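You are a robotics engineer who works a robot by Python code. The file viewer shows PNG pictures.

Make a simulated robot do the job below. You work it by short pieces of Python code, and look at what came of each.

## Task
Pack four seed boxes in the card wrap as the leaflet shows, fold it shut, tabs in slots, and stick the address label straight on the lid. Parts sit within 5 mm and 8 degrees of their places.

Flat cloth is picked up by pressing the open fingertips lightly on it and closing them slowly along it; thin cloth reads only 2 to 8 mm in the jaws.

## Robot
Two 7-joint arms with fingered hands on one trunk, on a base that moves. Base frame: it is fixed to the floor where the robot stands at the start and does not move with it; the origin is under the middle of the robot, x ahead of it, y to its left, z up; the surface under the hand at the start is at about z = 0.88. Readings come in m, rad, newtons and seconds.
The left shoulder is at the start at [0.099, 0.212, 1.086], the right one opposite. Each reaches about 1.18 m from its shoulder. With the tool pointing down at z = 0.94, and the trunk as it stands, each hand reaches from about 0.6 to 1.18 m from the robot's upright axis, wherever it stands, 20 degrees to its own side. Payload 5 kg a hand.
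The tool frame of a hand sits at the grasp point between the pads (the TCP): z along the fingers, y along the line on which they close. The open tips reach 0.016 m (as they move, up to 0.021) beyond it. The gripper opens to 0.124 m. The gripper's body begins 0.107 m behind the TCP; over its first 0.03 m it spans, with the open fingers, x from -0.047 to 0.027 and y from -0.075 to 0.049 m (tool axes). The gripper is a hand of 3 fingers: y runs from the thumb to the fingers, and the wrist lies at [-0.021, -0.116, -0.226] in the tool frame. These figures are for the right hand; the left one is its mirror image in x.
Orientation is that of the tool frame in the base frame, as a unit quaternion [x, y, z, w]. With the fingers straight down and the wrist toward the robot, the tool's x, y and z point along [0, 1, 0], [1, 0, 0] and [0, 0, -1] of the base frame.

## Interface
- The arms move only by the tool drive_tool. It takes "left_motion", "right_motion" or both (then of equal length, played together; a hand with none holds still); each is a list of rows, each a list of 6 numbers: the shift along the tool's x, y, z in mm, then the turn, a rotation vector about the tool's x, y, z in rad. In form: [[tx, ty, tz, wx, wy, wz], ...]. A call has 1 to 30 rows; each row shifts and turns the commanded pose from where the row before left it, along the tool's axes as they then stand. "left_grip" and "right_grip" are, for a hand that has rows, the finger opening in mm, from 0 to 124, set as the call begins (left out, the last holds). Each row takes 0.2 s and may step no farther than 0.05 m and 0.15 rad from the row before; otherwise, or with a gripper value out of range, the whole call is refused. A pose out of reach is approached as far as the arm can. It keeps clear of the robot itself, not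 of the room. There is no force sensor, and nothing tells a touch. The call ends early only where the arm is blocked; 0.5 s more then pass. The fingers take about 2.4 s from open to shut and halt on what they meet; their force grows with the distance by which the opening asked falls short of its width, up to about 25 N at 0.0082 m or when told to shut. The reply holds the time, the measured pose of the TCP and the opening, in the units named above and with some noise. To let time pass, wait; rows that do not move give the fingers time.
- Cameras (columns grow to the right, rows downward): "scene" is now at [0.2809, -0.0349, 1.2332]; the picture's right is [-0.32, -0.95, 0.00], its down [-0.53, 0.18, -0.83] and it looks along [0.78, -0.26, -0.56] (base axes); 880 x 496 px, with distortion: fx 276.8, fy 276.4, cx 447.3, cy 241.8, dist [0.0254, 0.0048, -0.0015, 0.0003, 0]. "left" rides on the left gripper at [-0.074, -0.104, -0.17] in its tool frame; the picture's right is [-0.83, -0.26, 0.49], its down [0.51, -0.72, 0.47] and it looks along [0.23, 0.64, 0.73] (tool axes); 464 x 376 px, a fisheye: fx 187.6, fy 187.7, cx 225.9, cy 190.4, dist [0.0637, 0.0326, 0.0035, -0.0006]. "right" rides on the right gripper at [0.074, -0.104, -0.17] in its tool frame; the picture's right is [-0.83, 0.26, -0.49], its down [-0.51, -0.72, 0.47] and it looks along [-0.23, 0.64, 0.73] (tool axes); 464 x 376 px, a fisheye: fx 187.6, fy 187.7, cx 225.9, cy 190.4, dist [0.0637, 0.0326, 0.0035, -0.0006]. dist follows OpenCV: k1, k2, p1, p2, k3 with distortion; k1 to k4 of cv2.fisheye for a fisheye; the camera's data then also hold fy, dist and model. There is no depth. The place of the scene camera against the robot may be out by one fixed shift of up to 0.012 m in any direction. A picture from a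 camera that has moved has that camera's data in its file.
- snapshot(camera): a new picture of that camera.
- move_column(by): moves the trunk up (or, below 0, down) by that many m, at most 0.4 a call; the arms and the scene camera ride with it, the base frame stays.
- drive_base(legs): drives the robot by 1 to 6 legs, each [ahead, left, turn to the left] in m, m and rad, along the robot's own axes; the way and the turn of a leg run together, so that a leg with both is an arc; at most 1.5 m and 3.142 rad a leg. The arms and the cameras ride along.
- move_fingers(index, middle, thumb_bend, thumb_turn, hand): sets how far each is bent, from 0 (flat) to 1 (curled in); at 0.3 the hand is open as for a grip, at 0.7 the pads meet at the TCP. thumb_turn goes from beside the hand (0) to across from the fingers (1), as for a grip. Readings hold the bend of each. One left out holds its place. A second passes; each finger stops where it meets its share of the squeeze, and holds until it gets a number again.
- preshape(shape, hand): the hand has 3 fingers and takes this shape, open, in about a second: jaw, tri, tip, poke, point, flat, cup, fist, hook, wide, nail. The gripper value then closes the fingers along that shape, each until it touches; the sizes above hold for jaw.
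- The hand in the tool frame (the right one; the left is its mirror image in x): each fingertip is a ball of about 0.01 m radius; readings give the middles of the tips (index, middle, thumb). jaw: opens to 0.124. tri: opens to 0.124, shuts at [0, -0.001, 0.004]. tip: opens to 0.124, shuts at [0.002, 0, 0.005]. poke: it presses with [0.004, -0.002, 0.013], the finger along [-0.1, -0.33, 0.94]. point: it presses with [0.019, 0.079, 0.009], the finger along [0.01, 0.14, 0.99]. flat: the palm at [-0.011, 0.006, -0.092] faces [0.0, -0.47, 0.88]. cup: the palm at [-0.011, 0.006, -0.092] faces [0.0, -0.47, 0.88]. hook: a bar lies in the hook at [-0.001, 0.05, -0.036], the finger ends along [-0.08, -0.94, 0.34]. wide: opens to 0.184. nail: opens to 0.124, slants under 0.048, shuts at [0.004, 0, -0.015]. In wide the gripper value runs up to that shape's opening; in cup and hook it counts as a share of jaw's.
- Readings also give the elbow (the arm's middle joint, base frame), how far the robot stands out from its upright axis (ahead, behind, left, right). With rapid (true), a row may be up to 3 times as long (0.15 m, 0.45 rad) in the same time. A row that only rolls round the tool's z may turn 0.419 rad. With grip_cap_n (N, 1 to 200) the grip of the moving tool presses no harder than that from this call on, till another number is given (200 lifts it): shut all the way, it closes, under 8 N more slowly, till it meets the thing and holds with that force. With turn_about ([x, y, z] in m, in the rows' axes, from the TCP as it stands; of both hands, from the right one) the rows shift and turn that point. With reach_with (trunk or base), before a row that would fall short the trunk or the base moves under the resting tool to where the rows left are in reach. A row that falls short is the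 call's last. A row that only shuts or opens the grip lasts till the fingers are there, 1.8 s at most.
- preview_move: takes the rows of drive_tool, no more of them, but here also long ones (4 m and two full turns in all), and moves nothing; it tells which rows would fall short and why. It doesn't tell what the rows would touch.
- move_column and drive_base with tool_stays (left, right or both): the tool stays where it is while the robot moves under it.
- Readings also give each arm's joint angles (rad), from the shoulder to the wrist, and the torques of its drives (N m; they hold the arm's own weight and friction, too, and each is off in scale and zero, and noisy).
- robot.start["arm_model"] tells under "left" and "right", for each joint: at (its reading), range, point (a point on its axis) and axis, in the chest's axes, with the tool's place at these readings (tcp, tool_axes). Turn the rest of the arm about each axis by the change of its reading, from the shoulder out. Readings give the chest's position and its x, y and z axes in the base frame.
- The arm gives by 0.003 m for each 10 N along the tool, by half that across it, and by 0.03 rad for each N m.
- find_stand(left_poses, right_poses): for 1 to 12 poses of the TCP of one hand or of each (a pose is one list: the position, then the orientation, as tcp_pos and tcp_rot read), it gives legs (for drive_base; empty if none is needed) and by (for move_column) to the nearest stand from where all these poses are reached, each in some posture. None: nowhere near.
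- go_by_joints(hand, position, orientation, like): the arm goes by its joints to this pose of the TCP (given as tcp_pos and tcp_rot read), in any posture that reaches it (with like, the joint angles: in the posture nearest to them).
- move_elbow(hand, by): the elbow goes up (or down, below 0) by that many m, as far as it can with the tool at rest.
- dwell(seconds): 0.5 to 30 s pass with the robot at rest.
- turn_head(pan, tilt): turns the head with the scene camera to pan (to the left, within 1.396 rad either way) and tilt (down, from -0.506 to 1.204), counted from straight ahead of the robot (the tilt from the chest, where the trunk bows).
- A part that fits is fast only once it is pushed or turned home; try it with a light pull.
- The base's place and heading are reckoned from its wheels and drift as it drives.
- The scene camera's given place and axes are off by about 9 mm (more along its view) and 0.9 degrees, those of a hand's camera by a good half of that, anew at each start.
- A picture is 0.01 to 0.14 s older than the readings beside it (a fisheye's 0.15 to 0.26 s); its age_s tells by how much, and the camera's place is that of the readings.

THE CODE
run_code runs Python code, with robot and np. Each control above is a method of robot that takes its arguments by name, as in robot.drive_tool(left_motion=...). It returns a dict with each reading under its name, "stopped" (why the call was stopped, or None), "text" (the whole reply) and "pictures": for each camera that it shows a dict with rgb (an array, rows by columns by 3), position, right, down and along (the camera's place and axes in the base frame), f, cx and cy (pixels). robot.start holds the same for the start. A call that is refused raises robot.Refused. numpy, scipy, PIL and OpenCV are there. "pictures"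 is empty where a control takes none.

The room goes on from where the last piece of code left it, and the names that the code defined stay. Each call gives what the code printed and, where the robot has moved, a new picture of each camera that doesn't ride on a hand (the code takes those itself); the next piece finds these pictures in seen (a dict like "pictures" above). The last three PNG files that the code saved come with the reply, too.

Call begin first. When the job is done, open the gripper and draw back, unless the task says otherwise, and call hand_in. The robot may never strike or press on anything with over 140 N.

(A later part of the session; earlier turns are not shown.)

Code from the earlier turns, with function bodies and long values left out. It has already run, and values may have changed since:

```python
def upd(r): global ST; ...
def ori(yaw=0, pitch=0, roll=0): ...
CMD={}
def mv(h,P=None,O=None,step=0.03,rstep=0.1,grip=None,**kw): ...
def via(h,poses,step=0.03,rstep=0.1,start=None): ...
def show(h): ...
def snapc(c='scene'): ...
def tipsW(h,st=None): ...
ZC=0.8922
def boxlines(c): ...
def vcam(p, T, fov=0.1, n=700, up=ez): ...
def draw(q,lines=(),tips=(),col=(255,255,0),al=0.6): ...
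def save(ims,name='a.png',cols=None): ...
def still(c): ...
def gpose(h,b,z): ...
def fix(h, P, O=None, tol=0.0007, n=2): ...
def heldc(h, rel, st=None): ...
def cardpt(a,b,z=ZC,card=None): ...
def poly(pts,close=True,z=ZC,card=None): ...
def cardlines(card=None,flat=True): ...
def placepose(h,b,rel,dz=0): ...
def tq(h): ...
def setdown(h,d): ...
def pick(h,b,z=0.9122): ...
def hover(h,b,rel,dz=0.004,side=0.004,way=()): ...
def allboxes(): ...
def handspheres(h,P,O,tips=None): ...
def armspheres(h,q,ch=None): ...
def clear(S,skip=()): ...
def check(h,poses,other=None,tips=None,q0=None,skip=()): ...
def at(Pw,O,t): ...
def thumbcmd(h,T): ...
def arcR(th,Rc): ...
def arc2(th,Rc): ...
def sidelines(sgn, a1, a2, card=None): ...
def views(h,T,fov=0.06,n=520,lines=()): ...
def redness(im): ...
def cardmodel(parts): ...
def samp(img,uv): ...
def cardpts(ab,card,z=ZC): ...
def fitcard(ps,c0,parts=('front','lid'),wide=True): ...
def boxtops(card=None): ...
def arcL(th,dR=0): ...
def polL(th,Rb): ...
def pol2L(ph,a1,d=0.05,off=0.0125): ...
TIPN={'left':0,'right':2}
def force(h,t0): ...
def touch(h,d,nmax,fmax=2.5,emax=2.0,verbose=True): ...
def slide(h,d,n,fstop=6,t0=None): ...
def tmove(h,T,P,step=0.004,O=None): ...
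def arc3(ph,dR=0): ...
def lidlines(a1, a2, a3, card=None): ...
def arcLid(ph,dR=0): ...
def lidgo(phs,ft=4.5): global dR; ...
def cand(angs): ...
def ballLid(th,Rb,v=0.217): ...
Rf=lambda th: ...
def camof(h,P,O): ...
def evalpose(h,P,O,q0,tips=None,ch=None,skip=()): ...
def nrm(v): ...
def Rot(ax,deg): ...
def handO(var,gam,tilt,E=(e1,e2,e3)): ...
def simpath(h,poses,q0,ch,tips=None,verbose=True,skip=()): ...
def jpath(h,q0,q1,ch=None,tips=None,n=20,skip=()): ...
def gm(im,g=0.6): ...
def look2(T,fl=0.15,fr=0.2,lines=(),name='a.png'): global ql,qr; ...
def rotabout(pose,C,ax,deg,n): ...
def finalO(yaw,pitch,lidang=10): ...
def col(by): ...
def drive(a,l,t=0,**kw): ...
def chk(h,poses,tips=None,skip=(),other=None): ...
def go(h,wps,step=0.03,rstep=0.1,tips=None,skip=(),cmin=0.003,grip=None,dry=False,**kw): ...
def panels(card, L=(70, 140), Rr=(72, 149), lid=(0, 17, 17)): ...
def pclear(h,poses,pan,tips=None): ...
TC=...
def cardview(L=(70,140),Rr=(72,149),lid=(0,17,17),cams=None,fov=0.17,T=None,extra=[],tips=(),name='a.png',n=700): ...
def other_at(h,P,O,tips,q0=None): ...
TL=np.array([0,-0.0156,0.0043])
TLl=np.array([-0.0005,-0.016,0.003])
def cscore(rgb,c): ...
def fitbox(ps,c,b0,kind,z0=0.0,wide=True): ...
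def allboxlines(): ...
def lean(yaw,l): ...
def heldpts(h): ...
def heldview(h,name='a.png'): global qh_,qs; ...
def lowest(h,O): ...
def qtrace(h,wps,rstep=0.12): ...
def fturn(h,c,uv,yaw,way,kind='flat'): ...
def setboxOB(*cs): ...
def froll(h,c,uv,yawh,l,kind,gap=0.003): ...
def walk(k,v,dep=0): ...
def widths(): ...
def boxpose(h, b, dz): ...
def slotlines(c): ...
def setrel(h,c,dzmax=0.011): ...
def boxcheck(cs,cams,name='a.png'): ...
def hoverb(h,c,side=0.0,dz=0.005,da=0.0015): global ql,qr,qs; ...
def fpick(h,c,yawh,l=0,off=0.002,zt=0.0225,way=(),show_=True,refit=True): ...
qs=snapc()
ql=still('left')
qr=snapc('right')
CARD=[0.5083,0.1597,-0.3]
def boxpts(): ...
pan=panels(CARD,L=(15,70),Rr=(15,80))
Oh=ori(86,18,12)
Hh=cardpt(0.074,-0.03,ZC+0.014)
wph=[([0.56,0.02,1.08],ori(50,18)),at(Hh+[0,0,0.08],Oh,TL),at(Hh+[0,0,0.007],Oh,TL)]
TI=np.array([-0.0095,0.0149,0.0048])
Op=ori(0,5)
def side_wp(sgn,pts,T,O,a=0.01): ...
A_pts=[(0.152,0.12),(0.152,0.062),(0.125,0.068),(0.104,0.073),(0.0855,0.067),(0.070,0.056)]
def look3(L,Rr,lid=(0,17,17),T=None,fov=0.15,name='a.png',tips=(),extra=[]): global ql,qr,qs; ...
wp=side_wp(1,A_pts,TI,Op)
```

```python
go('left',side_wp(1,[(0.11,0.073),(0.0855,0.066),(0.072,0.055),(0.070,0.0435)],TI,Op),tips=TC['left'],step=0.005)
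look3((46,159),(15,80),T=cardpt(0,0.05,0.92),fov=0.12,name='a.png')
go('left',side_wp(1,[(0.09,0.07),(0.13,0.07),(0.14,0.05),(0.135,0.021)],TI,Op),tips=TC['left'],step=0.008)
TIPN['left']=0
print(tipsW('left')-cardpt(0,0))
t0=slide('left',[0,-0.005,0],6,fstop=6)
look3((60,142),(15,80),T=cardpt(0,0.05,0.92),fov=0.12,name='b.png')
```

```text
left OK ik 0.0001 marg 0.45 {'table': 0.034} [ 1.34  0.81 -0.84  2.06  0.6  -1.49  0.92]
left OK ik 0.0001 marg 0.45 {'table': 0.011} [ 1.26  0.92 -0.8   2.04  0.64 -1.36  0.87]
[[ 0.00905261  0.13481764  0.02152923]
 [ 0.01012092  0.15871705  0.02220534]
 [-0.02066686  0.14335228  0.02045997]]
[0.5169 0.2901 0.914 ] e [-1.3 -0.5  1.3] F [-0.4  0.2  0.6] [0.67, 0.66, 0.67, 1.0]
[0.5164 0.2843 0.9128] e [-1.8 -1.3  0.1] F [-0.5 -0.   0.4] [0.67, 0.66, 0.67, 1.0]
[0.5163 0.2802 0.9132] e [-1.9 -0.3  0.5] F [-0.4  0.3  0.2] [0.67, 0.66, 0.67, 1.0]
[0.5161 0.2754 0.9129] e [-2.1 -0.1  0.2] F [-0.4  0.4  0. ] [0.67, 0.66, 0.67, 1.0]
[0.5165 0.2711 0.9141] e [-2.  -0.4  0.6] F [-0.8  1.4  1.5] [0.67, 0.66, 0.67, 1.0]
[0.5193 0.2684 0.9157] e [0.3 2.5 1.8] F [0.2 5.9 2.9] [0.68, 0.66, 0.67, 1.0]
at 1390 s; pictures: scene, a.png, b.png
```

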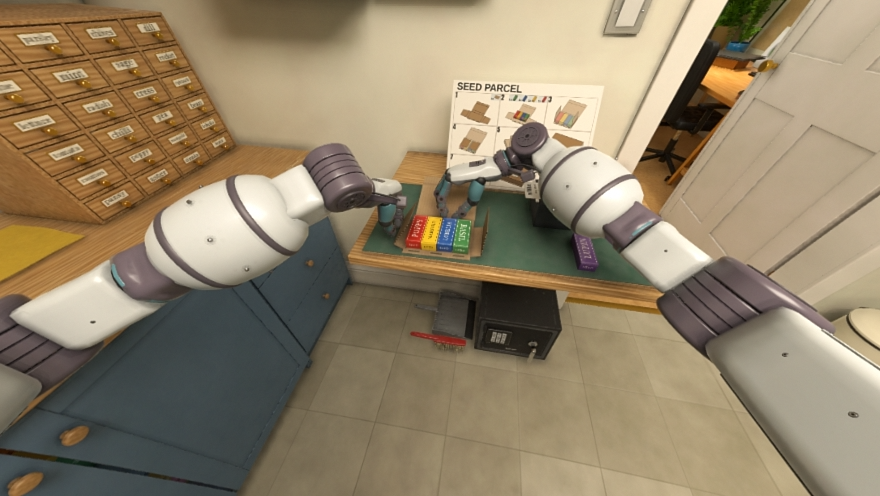

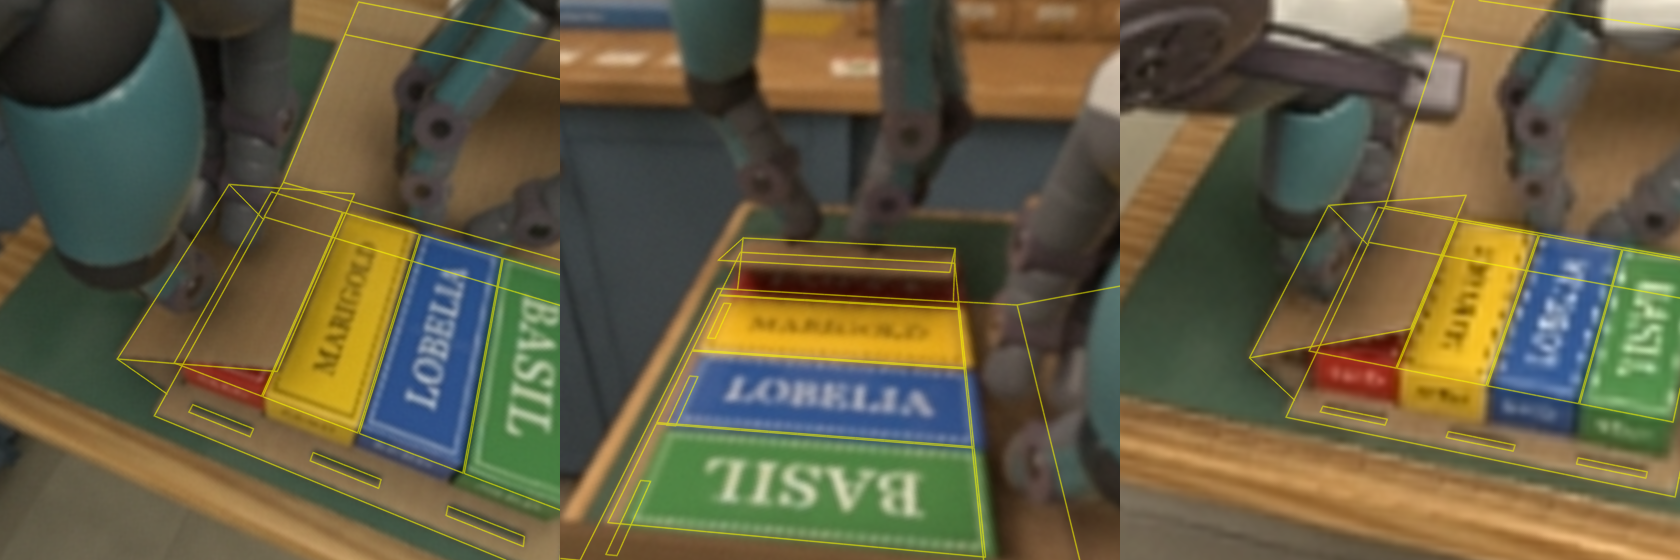

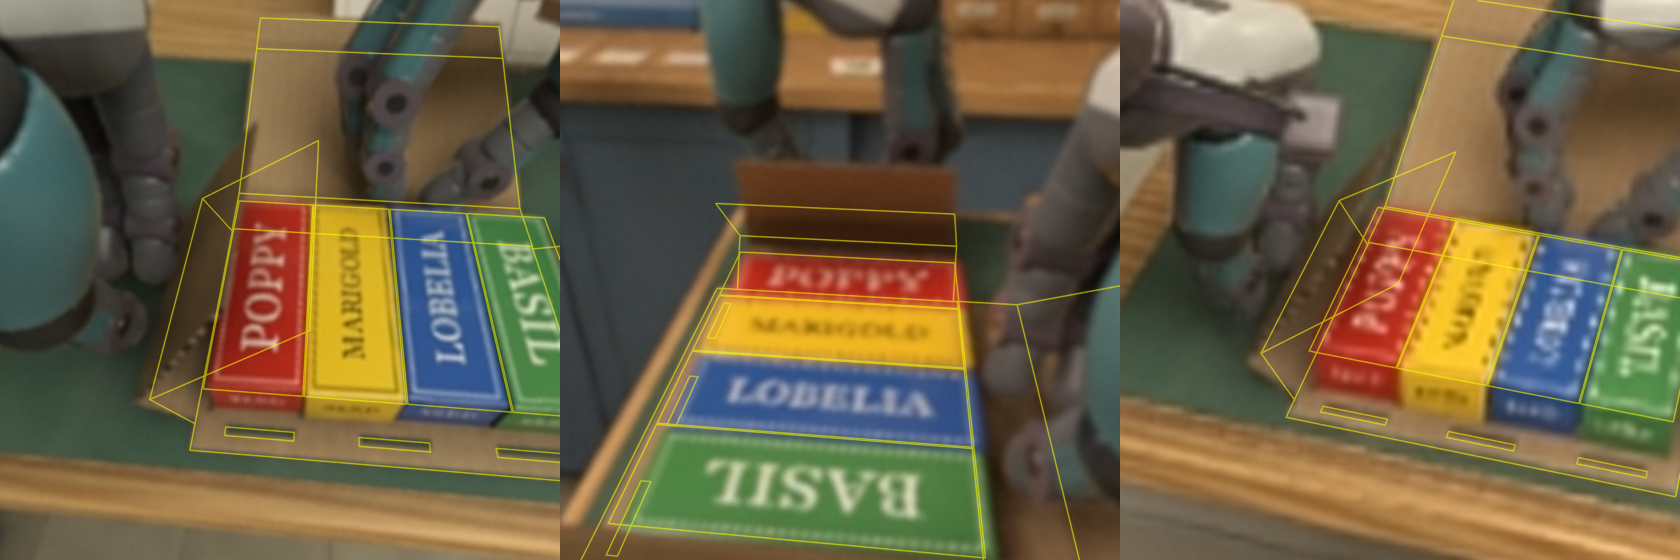

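```python
go('left',side_wp(1,[(0.125,0.024),(0.125,0.055)],TI,Op),tips=TC['left'],step=0.008)
go('left',side_wp(1,[(0.10,0.053),(0.075,0.053),(0.06,0.049),(0.047,0.0435)],TI,Op),tips=TC['left'],step=0.005)
print(tipsW('left')-cardpt(0,0)); show('left')
look3((75,173),(15,80),T=cardpt(0,0.05,0.92),fov=0.12,name='a.png')
go('left',side_wp(1,[(0.06,0.06),(0.1,0.075),(0.135,0.06),(0.13,0.016)],TI,Op),tips=TC['left'],step=0.008)
look3((50,132),(15,80),T=cardpt(0,0.05,0.92),fov=0.12,name='b.png')
```

```text
left OK ik 0.0001 marg 0.46 {'table': 0.012} [ 1.32  0.91 -0.79  2.05  0.68 -1.42  0.87]
left OK ik 0.0000 marg 0.45 {'table': 0.034, 'other': 0.025} [ 1.34  0.76 -0.86  2.05  0.57 -1.52  0.94]
[[ 0.00866184  0.0483753   0.04540359]
 [ 0.00961993  0.07227565  0.04579763]
 [-0.02126362  0.05756244  0.04427508]]
left P [0.5025 0.2167 0.9413] err [-0.8  0.5  2.1] [ 0.01 -0.23  0.02] w 0.0098 q [1.34, 0.764, -0.855, 2.059, 0.571, -1.517, 0.941] elb [0.127 0.582 1.011]
left OK ik 0.0001 marg 0.45 {'table': 0.006, 'other': 0.03} [ 1.25  0.91 -0.8   2.04  0.63 -1.36  0.87]
at 1402 s; pictures: scene, a.png, b.png
```

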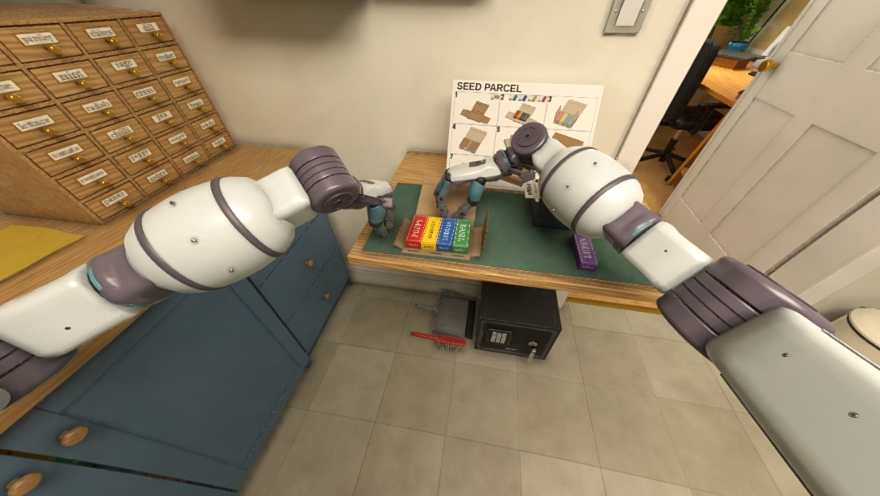

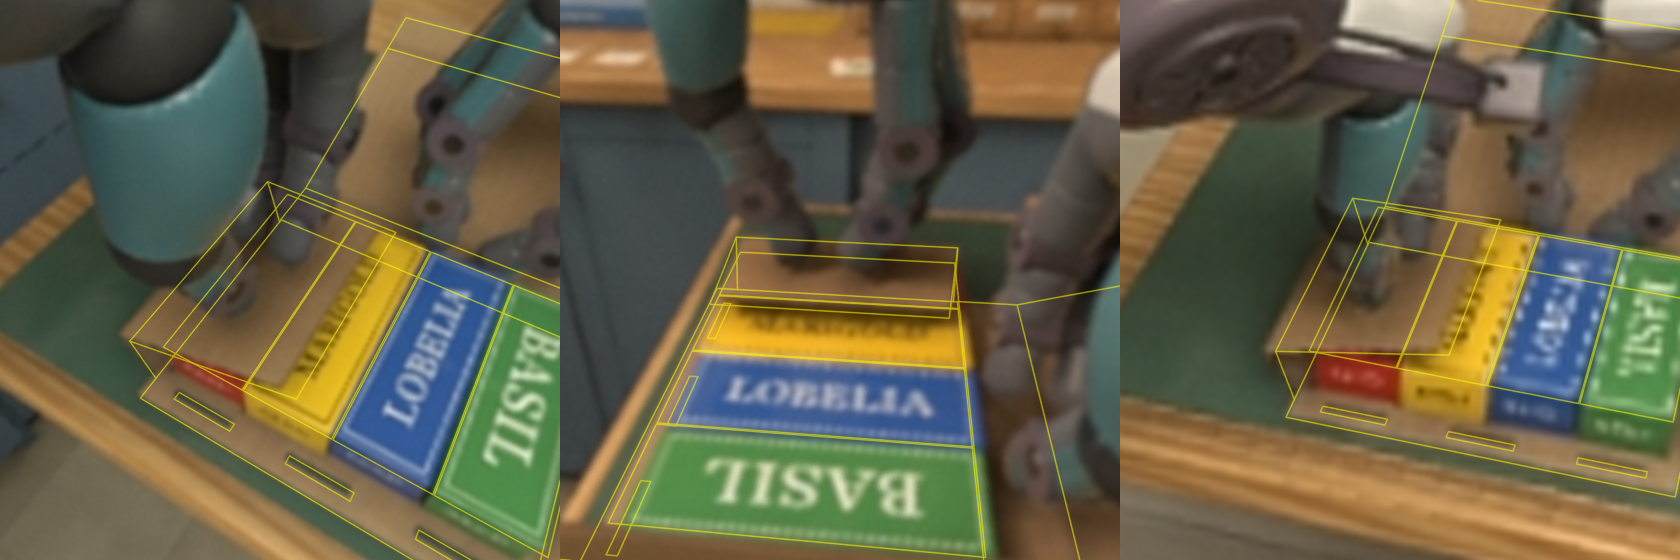

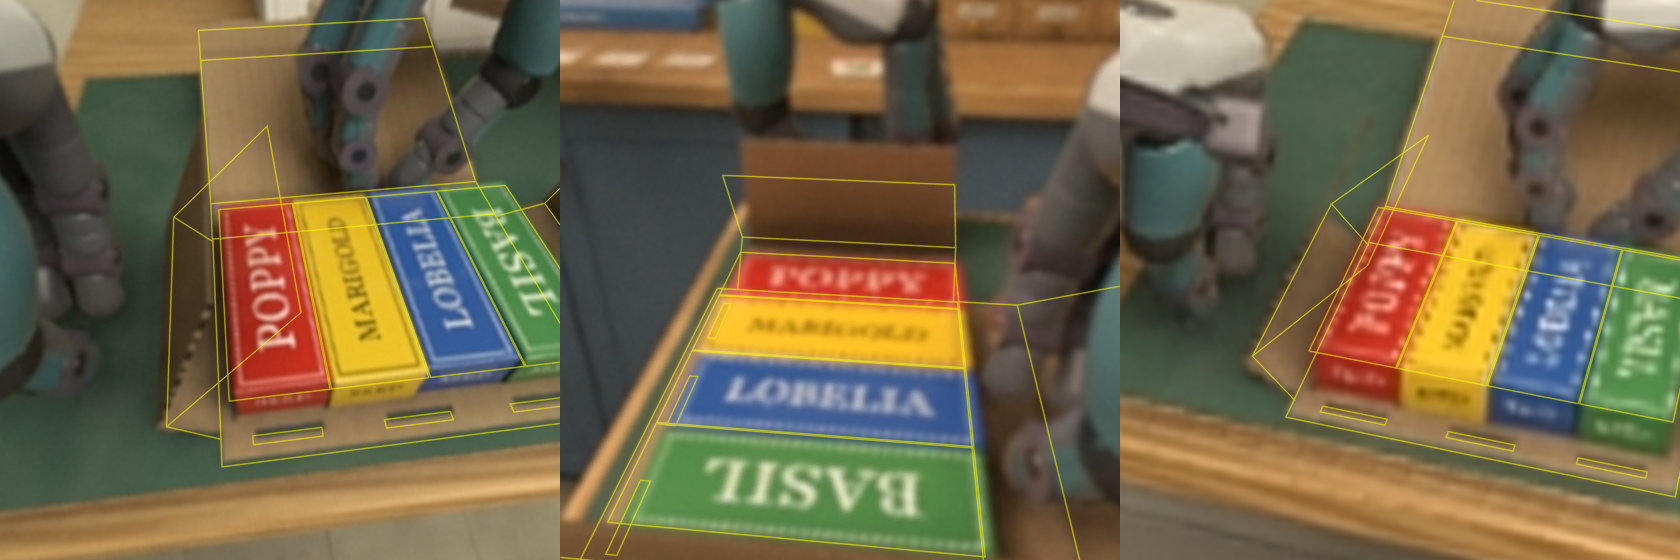

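```python
def trace(h,sgn,pts,T,O,a=0.01,fstop=6.0,idx=0):
    TIPN[h]=idx
    off=tipsW(h)[idx]-thumbcmd(h,T); t0=tq(h); print('off',off.round(4))
    for b,z in pts:
        P,O_=at(cardpt(a,sgn*b,ZC+z)-off,O,T); mv(h,P,O_,step=0.004); f=force(h,t0); tp=tipsW(h)[idx]-cardpt(0,0)
        print((b,z),'tip',tp.round(4),'F',f.round(1))
        if np.linalg.norm(f)>fstop: print('force stop'); return False
    return True
trace('left',1,[(0.121,0.0135),(0.115,0.0135),(0.112,0.0155),(0.1095,0.0175),(0.107,0.0195),(0.104,0.021),(0.100,0.022),(0.096,0.022)],TI,Op)
look3((80,158),(15,80),T=cardpt(0,0.05,0.92),fov=0.12)
```

```text
off [-0.0021  0.0013 -0.0002]
(0.121, 0.0135) tip [0.0102 0.1217 0.0149] F [-0.7 -0.   0.7]
(0.115, 0.0135) tip [0.0123 0.1147 0.0165] F [ 0.1  0.3 -0. ]
(0.112, 0.0155) tip [0.0119 0.1126 0.0176] F [0.4 0.6 0.3]
(0.1095, 0.0175) tip [0.0116 0.1102 0.0208] F [-0.3  0.6  0.2]
(0.107, 0.0195) tip [0.0109 0.106  0.0219] F [0.1 1.7 0.7]
(0.104, 0.021) tip [0.0111 0.1038 0.0226] F [0.6 2.4 1.1]
(0.1, 0.022) tip [0.0129 0.1023 0.0234] F [-0.7  2.6  2.2]
(0.096, 0.022) tip [0.0123 0.0966 0.0244] F [0.7 2.  0.8]
at 1408 s; pictures: scene, a.png
```

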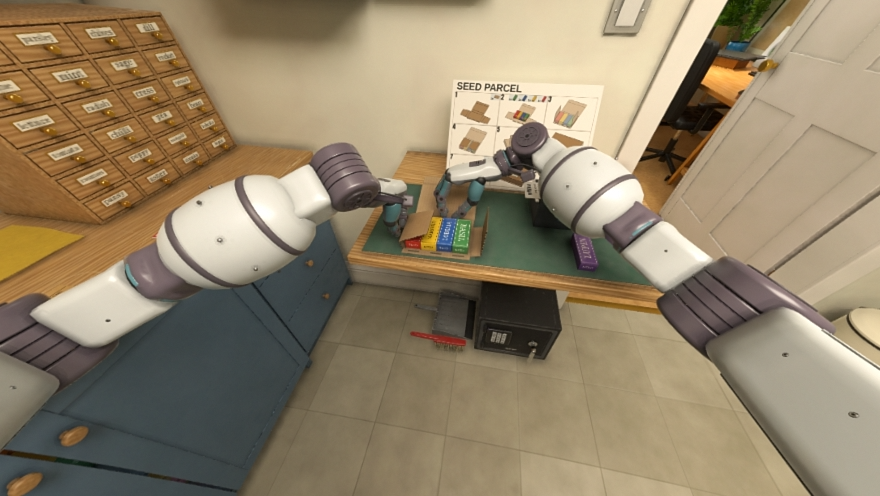

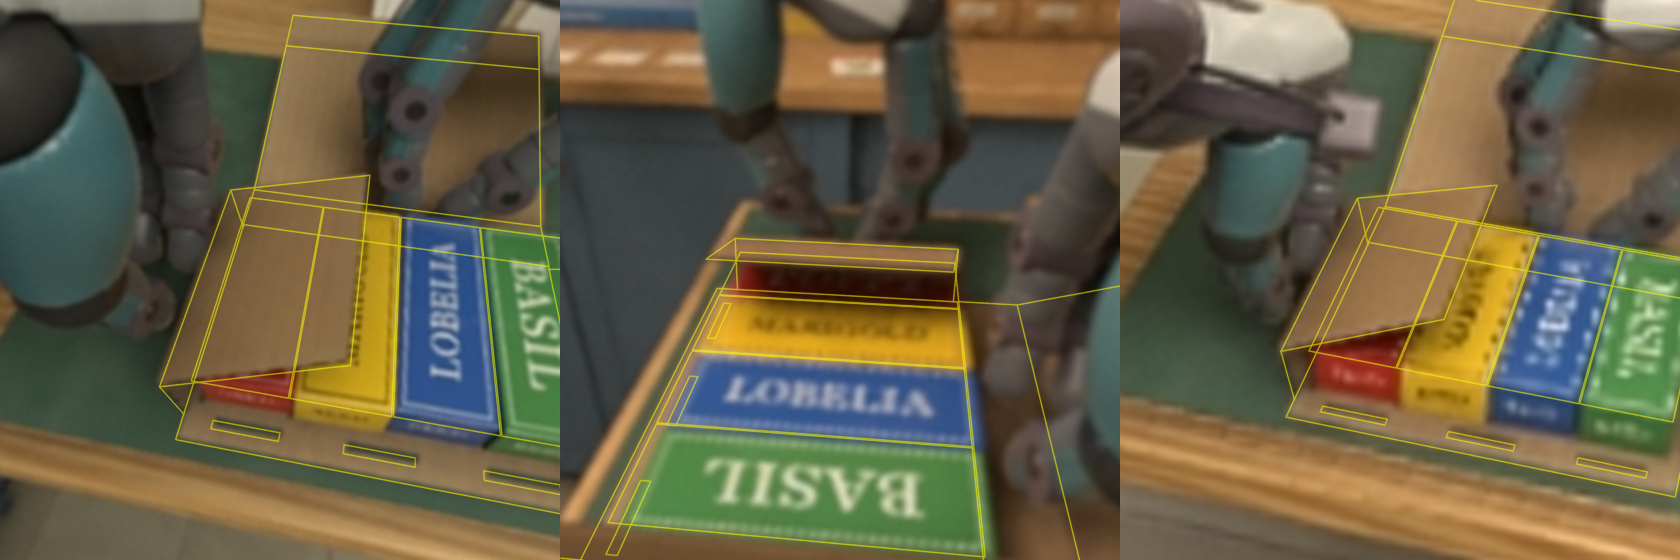

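```python
trace('left',1,[(0.094,0.0235),(0.0915,0.0235),(0.089,0.0235),(0.087,0.0235)],TI,Op,fstop=3.5)
look3((100,178),(15,80),T=cardpt(0,0.05,0.92),fov=0.12)
go('left',side_wp(1,[(0.115,0.023),(0.125,0.08)],TI,Op),tips=TC['left'],step=0.008)
look3((72,152),(15,80),T=cardpt(0,0.05,0.92),fov=0.12,name='b.png')
```

```text
off [-0.001   0.0016  0.0033]
(0.094, 0.0235) tip [0.0113 0.0953 0.0217] F [ 1.1 -0.3 -0. ]
(0.0915, 0.0235) tip [0.0113 0.0931 0.0214] F [ 1.2 -0.5 -0.1]
(0.089, 0.0235) tip [0.0103 0.0897 0.0205] F [ 1.7 -0.4 -0.4]
(0.087, 0.0235) tip [0.0082 0.087  0.0229] F [ 1.   0.2 -2. ]
left OK ik 0.0001 marg 0.45 {'table': 0.011} [ 1.34  0.9  -0.77  2.06  0.7  -1.46  0.85]
at 1414 s; pictures: scene, a.png, b.png
```

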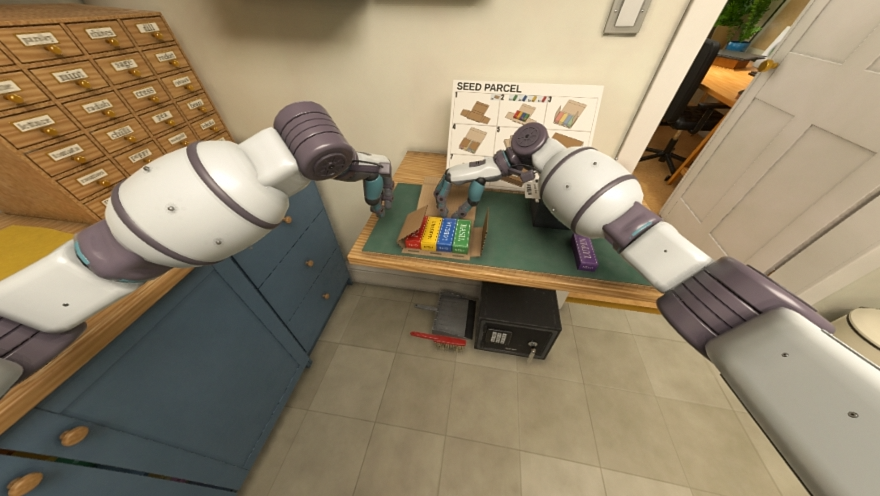

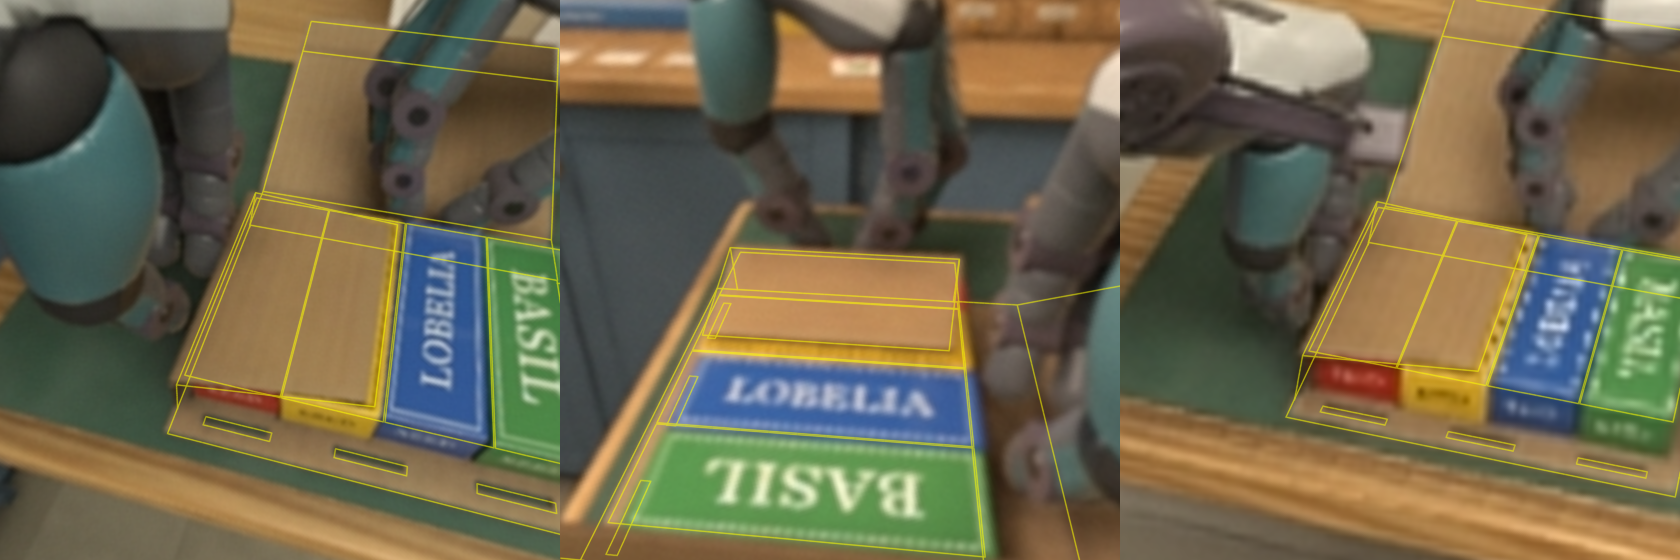

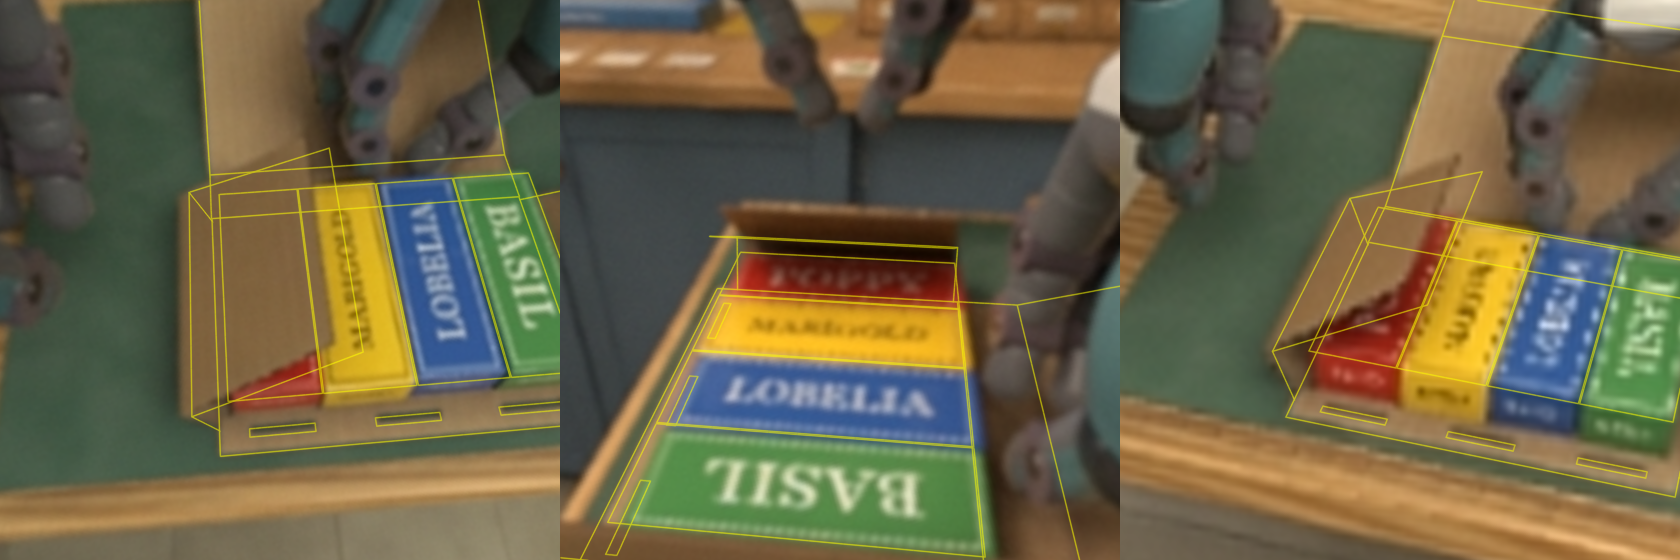

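```python
go('left',side_wp(1,[(0.115,0.03),(0.105,0.019)],TI,Op),tips=TC['left'],step=0.008)
trace('left',1,[(0.099,0.0205),(0.094,0.0215),(0.09,0.022),(0.087,0.0225),(0.085,0.0225),(0.0835,0.0225),(0.0825,0.0225)],TI,Op,fstop=5)
look3((104,180),(15,80),T=cardpt(0,0.03,0.92),fov=0.12)
upd(robot.dwell(seconds=3))
go('left',side_wp(1,[(0.115,0.023),(0.125,0.08)],TI,Op),tips=TC['left'],step=0.008)
look3((74,152),(15,80),T=cardpt(0,0.03,0.92),fov=0.12,name='b.png')
```

```text
left OK ik 0.0001 marg 0.45 {'table': 0.009} [ 1.27  0.87 -0.82  2.04  0.6  -1.4   0.89]
off [ 0.0002 -0.0004  0.0011]
(0.099, 0.0205) tip [0.0087 0.1023 0.0206] F [ 0.2  0.4 -0.2]
(0.094, 0.0215) tip [0.0109 0.0964 0.0227] F [0.  0.8 0. ]
(0.09, 0.022) tip [0.0107 0.0926 0.0217] F [-1.   1.4  1.1]
(0.087, 0.0225) tip [0.0093 0.09   0.0226] F [ 0.2  1.  -0.9]
(0.085, 0.0225) tip [0.0106 0.0873 0.0215] F [0.3 2.  0.3]
(0.0835, 0.0225) tip [0.0099 0.0861 0.0215] F [-0.   2.7 -0.1]
(0.0825, 0.0225) tip [0.0091 0.0867 0.0225] F [1.  3.2 0. ]
left OK ik 0.0001 marg 0.45 {'table': 0.012} [ 1.34  0.9  -0.77  2.06  0.7  -1.46  0.86]
at 1428 s; pictures: scene, a.png, b.png
```

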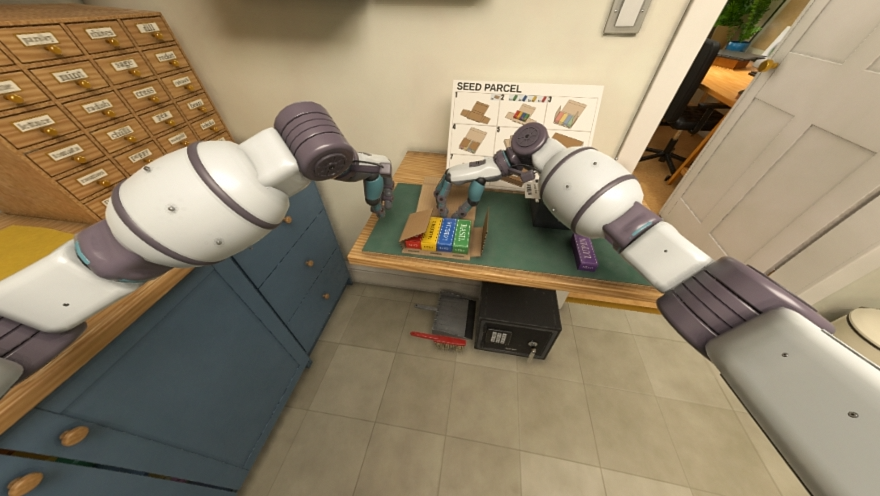

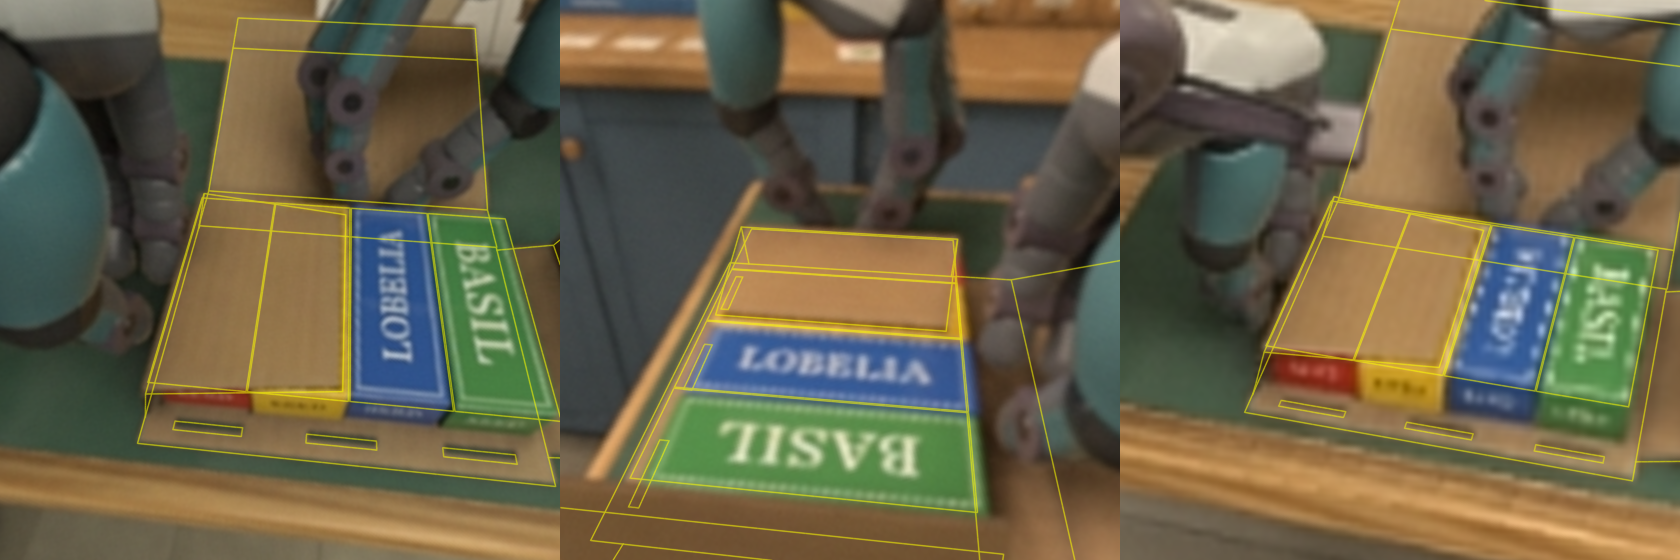

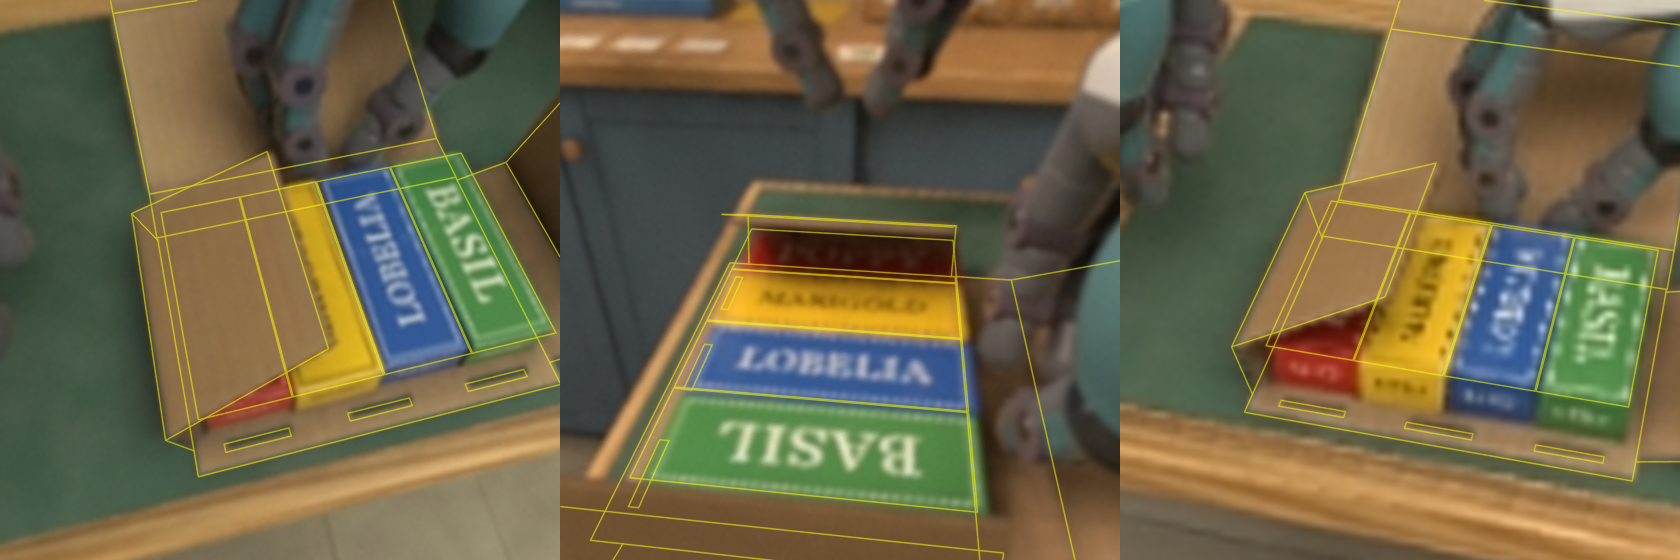

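```python
go('left',[(cardpt(0.0,0.15,ZC+0.15),Op)],tips=TC['left'])
P,O=CMD['right']
go('right',[(P+[0.002,0,0.012],O)],step=0.005,tips=TC['right'],skip=('table',))
go('right',[(P+[0.005,0,0.12],O),([0.52,-0.0,1.08],ori(30,10))],tips=TC['right'])
pan=panels(CARD,L=(73,152),Rr=(15,80)); pan['boxes']=boxpts()
Ohl=ori(-84,18,-12); Hl=cardpt(0.074,0.03,ZC+0.014)
wph=[([0.57,0.27,1.08],ori(-45,15,-5)),at(Hl+[0,0,0.1],Ohl,TLl),at(Hl+[0,0,0.007],Ohl,TLl)]
go('left',wph,tips=TC['left'],dry=True); pclear('left',via('left',wph),pan,TC['left'])
em,mm,res,qh=chk('left',via('left',wph),TC['left'])
So,_,_=other_at('left',*wph[-1],TC['left'],qh)
TIr=np.array([0.0086,0.015,0.0045])
wpr=side_wp(-1,[(0.145,0.13),(0.145,0.062),(0.104,0.073),(0.07,0.05),(0.047,0.043),(0.13,0.08),(0.13,0.014),(0.083,0.022)],TIr,Op)
em,mm,res,q_=chk('right',via('right',wpr),TC['right'],other=So); print(round(em,4),round(mm,2),{k:round(float(v),3) for k,v in res.items() if v<0.06})
```

```text
left OK ik 0.0000 marg 0.46 {} [ 1.43  0.91 -0.72  2.04  0.8  -1.53  0.81]
right OK ik 0.0001 marg 0.70 {'arm_disp': 0.038} [ 1.61  0.3  -1.01  1.07  1.88 -1.26 -0.94]
right OK ik 0.0000 marg 0.54 {'table': 0.039} [ 1.8   0.77 -1.14  1.97  1.02 -1.19  0.64]
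left OK ik 0.0000 marg 0.46 {'table': 0.013} [ 1.48  0.5  -0.72  1.14  1.81 -1.5  -1.02]
  panels {'Lf': 0.016, 'back': 0.01, 'lid': 0.01, 'boxes': 0.01}
0.0 0.42 {'table': 0.004, 'other': 0.028}
at 1434 s; pictures: scene
```

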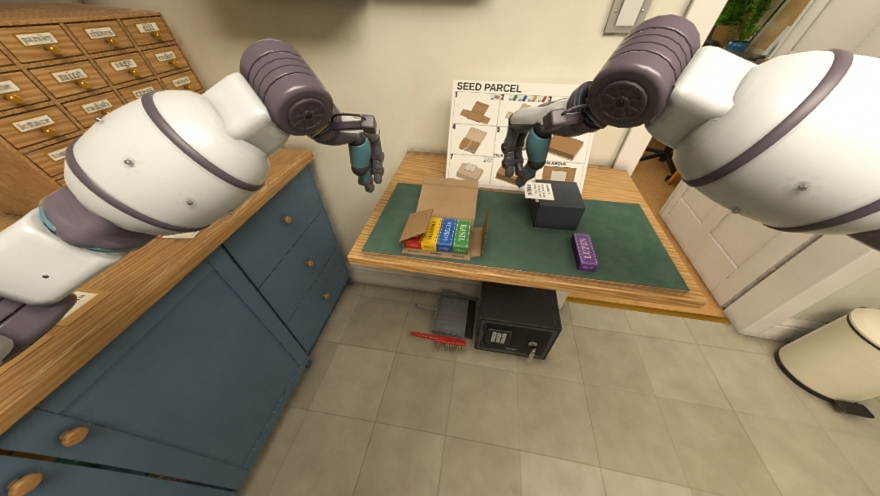

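```python
TIPN['left']=2
go('left',wph,tips=TC['left'],step=0.02)
touch('left',[0,0,-0.002],8,fmax=2.5); mv('left',CMD['left'][0]+[0,0,-0.0015]); show('left')
go('right',wpr[:2],tips=TC['right'],step=0.015); print(tipsW('right')[0]-cardpt(0,0))
go('right',side_wp(-1,[(0.125,0.068),(0.104,0.073),(0.0855,0.066),(0.072,0.055),(0.070,0.0435)],TIr,Op),tips=TC['right'],step=0.005); print(tipsW('right')[0]-cardpt(0,0))
look3((73,152),(46,159),T=cardpt(0,-0.04,0.92),fov=0.12,name='a.png')
go('right',side_wp(-1,[(0.06,0.044),(0.047,0.0425)],TIr,Op),tips=TC['right'],step=0.004); print(tipsW('right')[0]-cardpt(0,0))
look3((73,152),(62,168),T=cardpt(0,-0.04,0.92),fov=0.12,name='b.png')
go('right',side_wp(-1,[(0.06,0.06),(0.1,0.075),(0.135,0.06),(0.13,0.016)],TIr,Op),tips=TC['right'],step=0.008)
look3((73,152),(33,112),T=cardpt(0,-0.04,0.92),fov=0.12,name='c.png')
```

```text
left OK ik 0.0000 marg 0.46 {'table': 0.013} [ 1.48  0.5  -0.72  1.14  1.81 -1.5  -1.02]
[0.5819 0.1883 0.9094] e [-0.8  0.3 -0.4] F [-0.1  0.5  0.9] [0.66, 0.66, 0.66, 1.0]
[0.5833 0.188  0.9071] e [ 0.5 -0.1 -0.7] F [ 0.4  0.5 -0.3] [0.66, 0.66, 0.66, 1.0]
[0.5833 0.1881 0.9067] e [0.5 0.  0.9] F [0.5 0.4 0.9] [0.66, 0.66, 0.66, 1.0]
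[0.5831 0.1882 0.907 ] e [0.4 0.2 3.2] F [0.8 1.2 4.2] [0.66, 0.66, 0.67, 1.0]
left P [0.585  0.1749 0.9152] err [-0.  -0.3  5.9] [-0.04 -0.19 -0.08] w 0.0092 q [1.473, 0.496, -0.716, 1.136, 1.806, -1.492, -1.023] elb [0.212 0.479 1.017]
right OK ik 0.0002 marg 0.42 {} [ 1.7   0.67 -1.28  2.02  0.65 -1.51  1.24]
[ 0.00661205 -0.14487395  0.06157048]
right OK ik 0.0000 marg 0.44 {'table': 0.034} [ 1.7   0.52 -1.32  1.94  0.59 -1.56  1.3 ]
[ 0.0072214  -0.07087171  0.04373843]
right OK ik 0.0000 marg 0.43 {'table': 0.033, 'other': 0.027} [ 1.71  0.47 -1.33  1.92  0.58 -1.57  1.32]
[ 0.00880948 -0.04789877  0.0459894 ]
right OK ik 0.0001 marg 0.42 {'table': 0.006, 'other': 0.031} [ 1.65  0.64 -1.32  1.98  0.58 -1.48  1.27]
at 1459 s; pictures: scene, a.png, b.png, c.png
```

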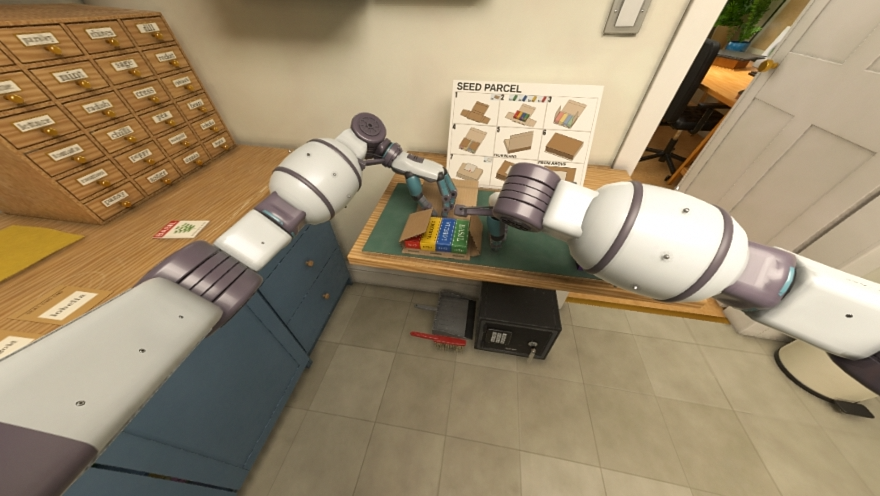

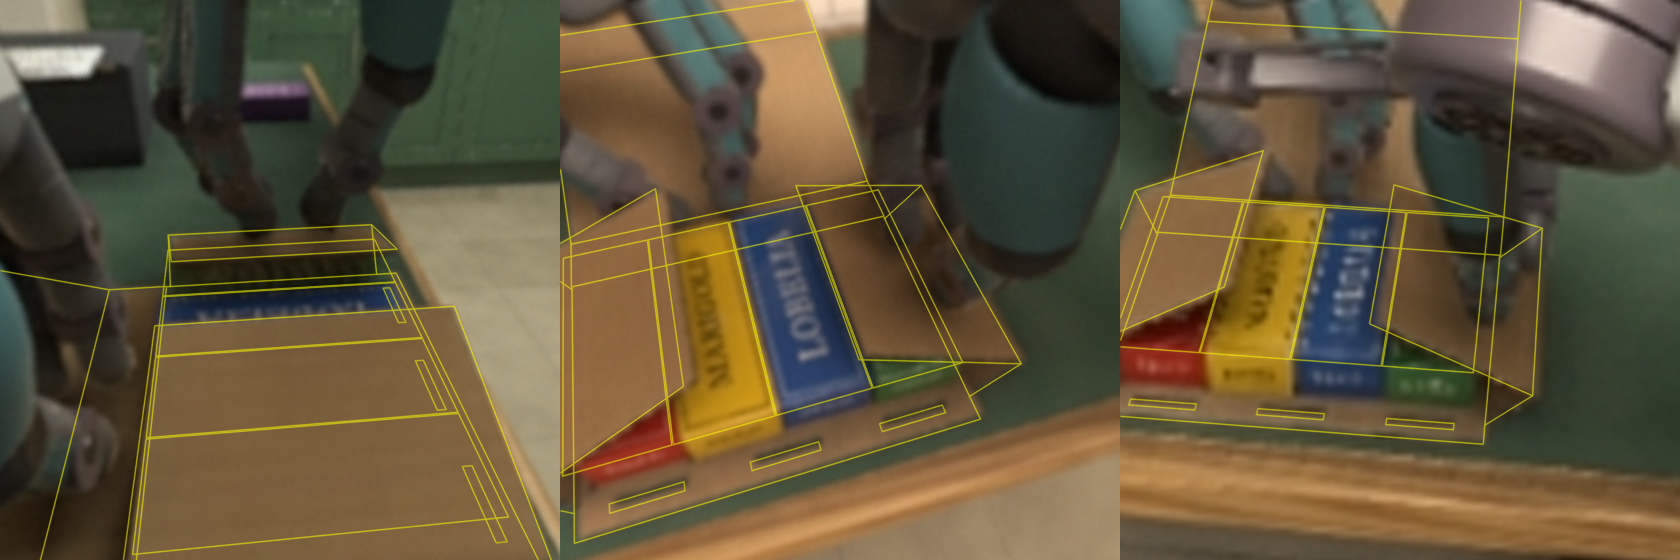

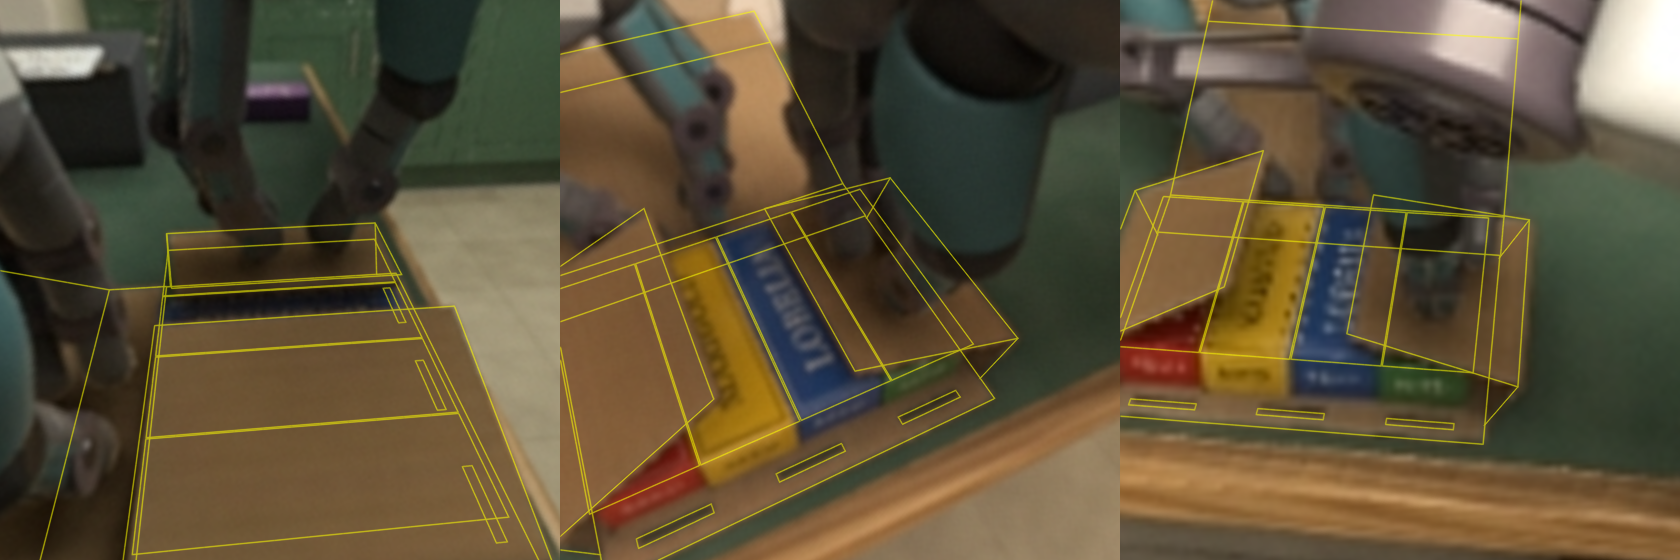

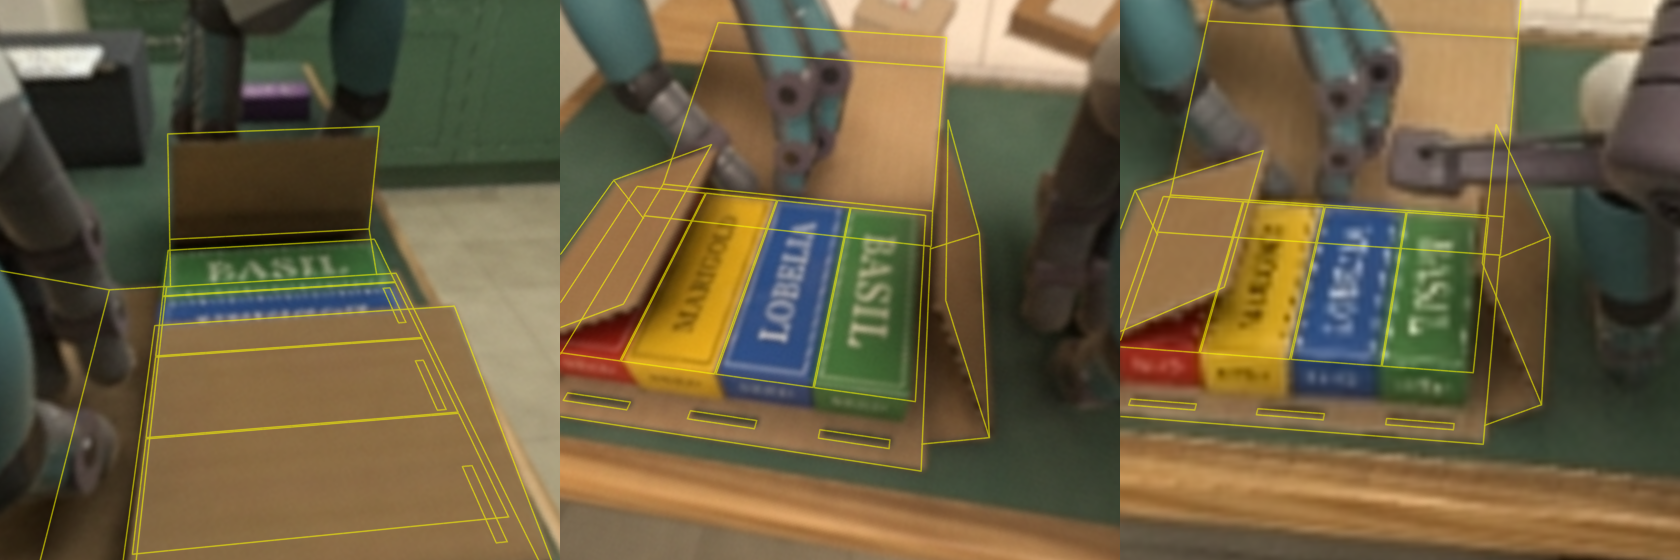

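```python
ok=trace('right',-1,[(0.121,0.013),(0.115,0.013),(0.112,0.015),(0.1095,0.017),(0.107,0.019),(0.104,0.0205),(0.100,0.0215),(0.096,0.022),(0.092,0.022),(0.089,0.0225),(0.086,0.0225)],TIr,Op,fstop=5.5)
look3((73,152),(100,180),T=cardpt(0,-0.02,0.92),fov=0.12,name='a.png')
```

```text
off [-0.0033 -0.0014  0.0017]
(0.121, 0.013) tip [ 0.0089 -0.1204  0.0132] F [-1.5 -2.   3.8]
(0.115, 0.013) tip [ 0.0103 -0.1139  0.0145] F [-0.9 -2.7  4.5]
(0.112, 0.015) tip [ 0.0099 -0.1127  0.0139] F [ 0.2 -2.6  1.6]
(0.1095, 0.017) tip [ 0.0105 -0.1093  0.0182] F [-0.4 -4.1  2.3]
(0.107, 0.019) tip [ 0.0102 -0.1052  0.018 ] F [-0.6 -3.7  3.3]
(0.104, 0.0205) tip [ 0.0124 -0.1027  0.0213] F [-0.3 -2.8  2.4]
(0.1, 0.0215) tip [ 0.0111 -0.0991  0.0217] F [-0.6 -2.5  2.4]
(0.096, 0.022) tip [ 0.012  -0.0945  0.0227] F [-0.4 -1.7  0.5]
(0.092, 0.022) tip [ 0.0116 -0.0898  0.023 ] F [-0.4 -1.4  1.4]
(0.089, 0.0225) tip [ 0.0101 -0.0881  0.0226] F [ 0.  -1.9  0.9]
(0.086, 0.0225) tip [ 0.0116 -0.0854  0.0206] F [ 0.9 -2.5  0.3]
at 1467 s; pictures: scene, a.png
```

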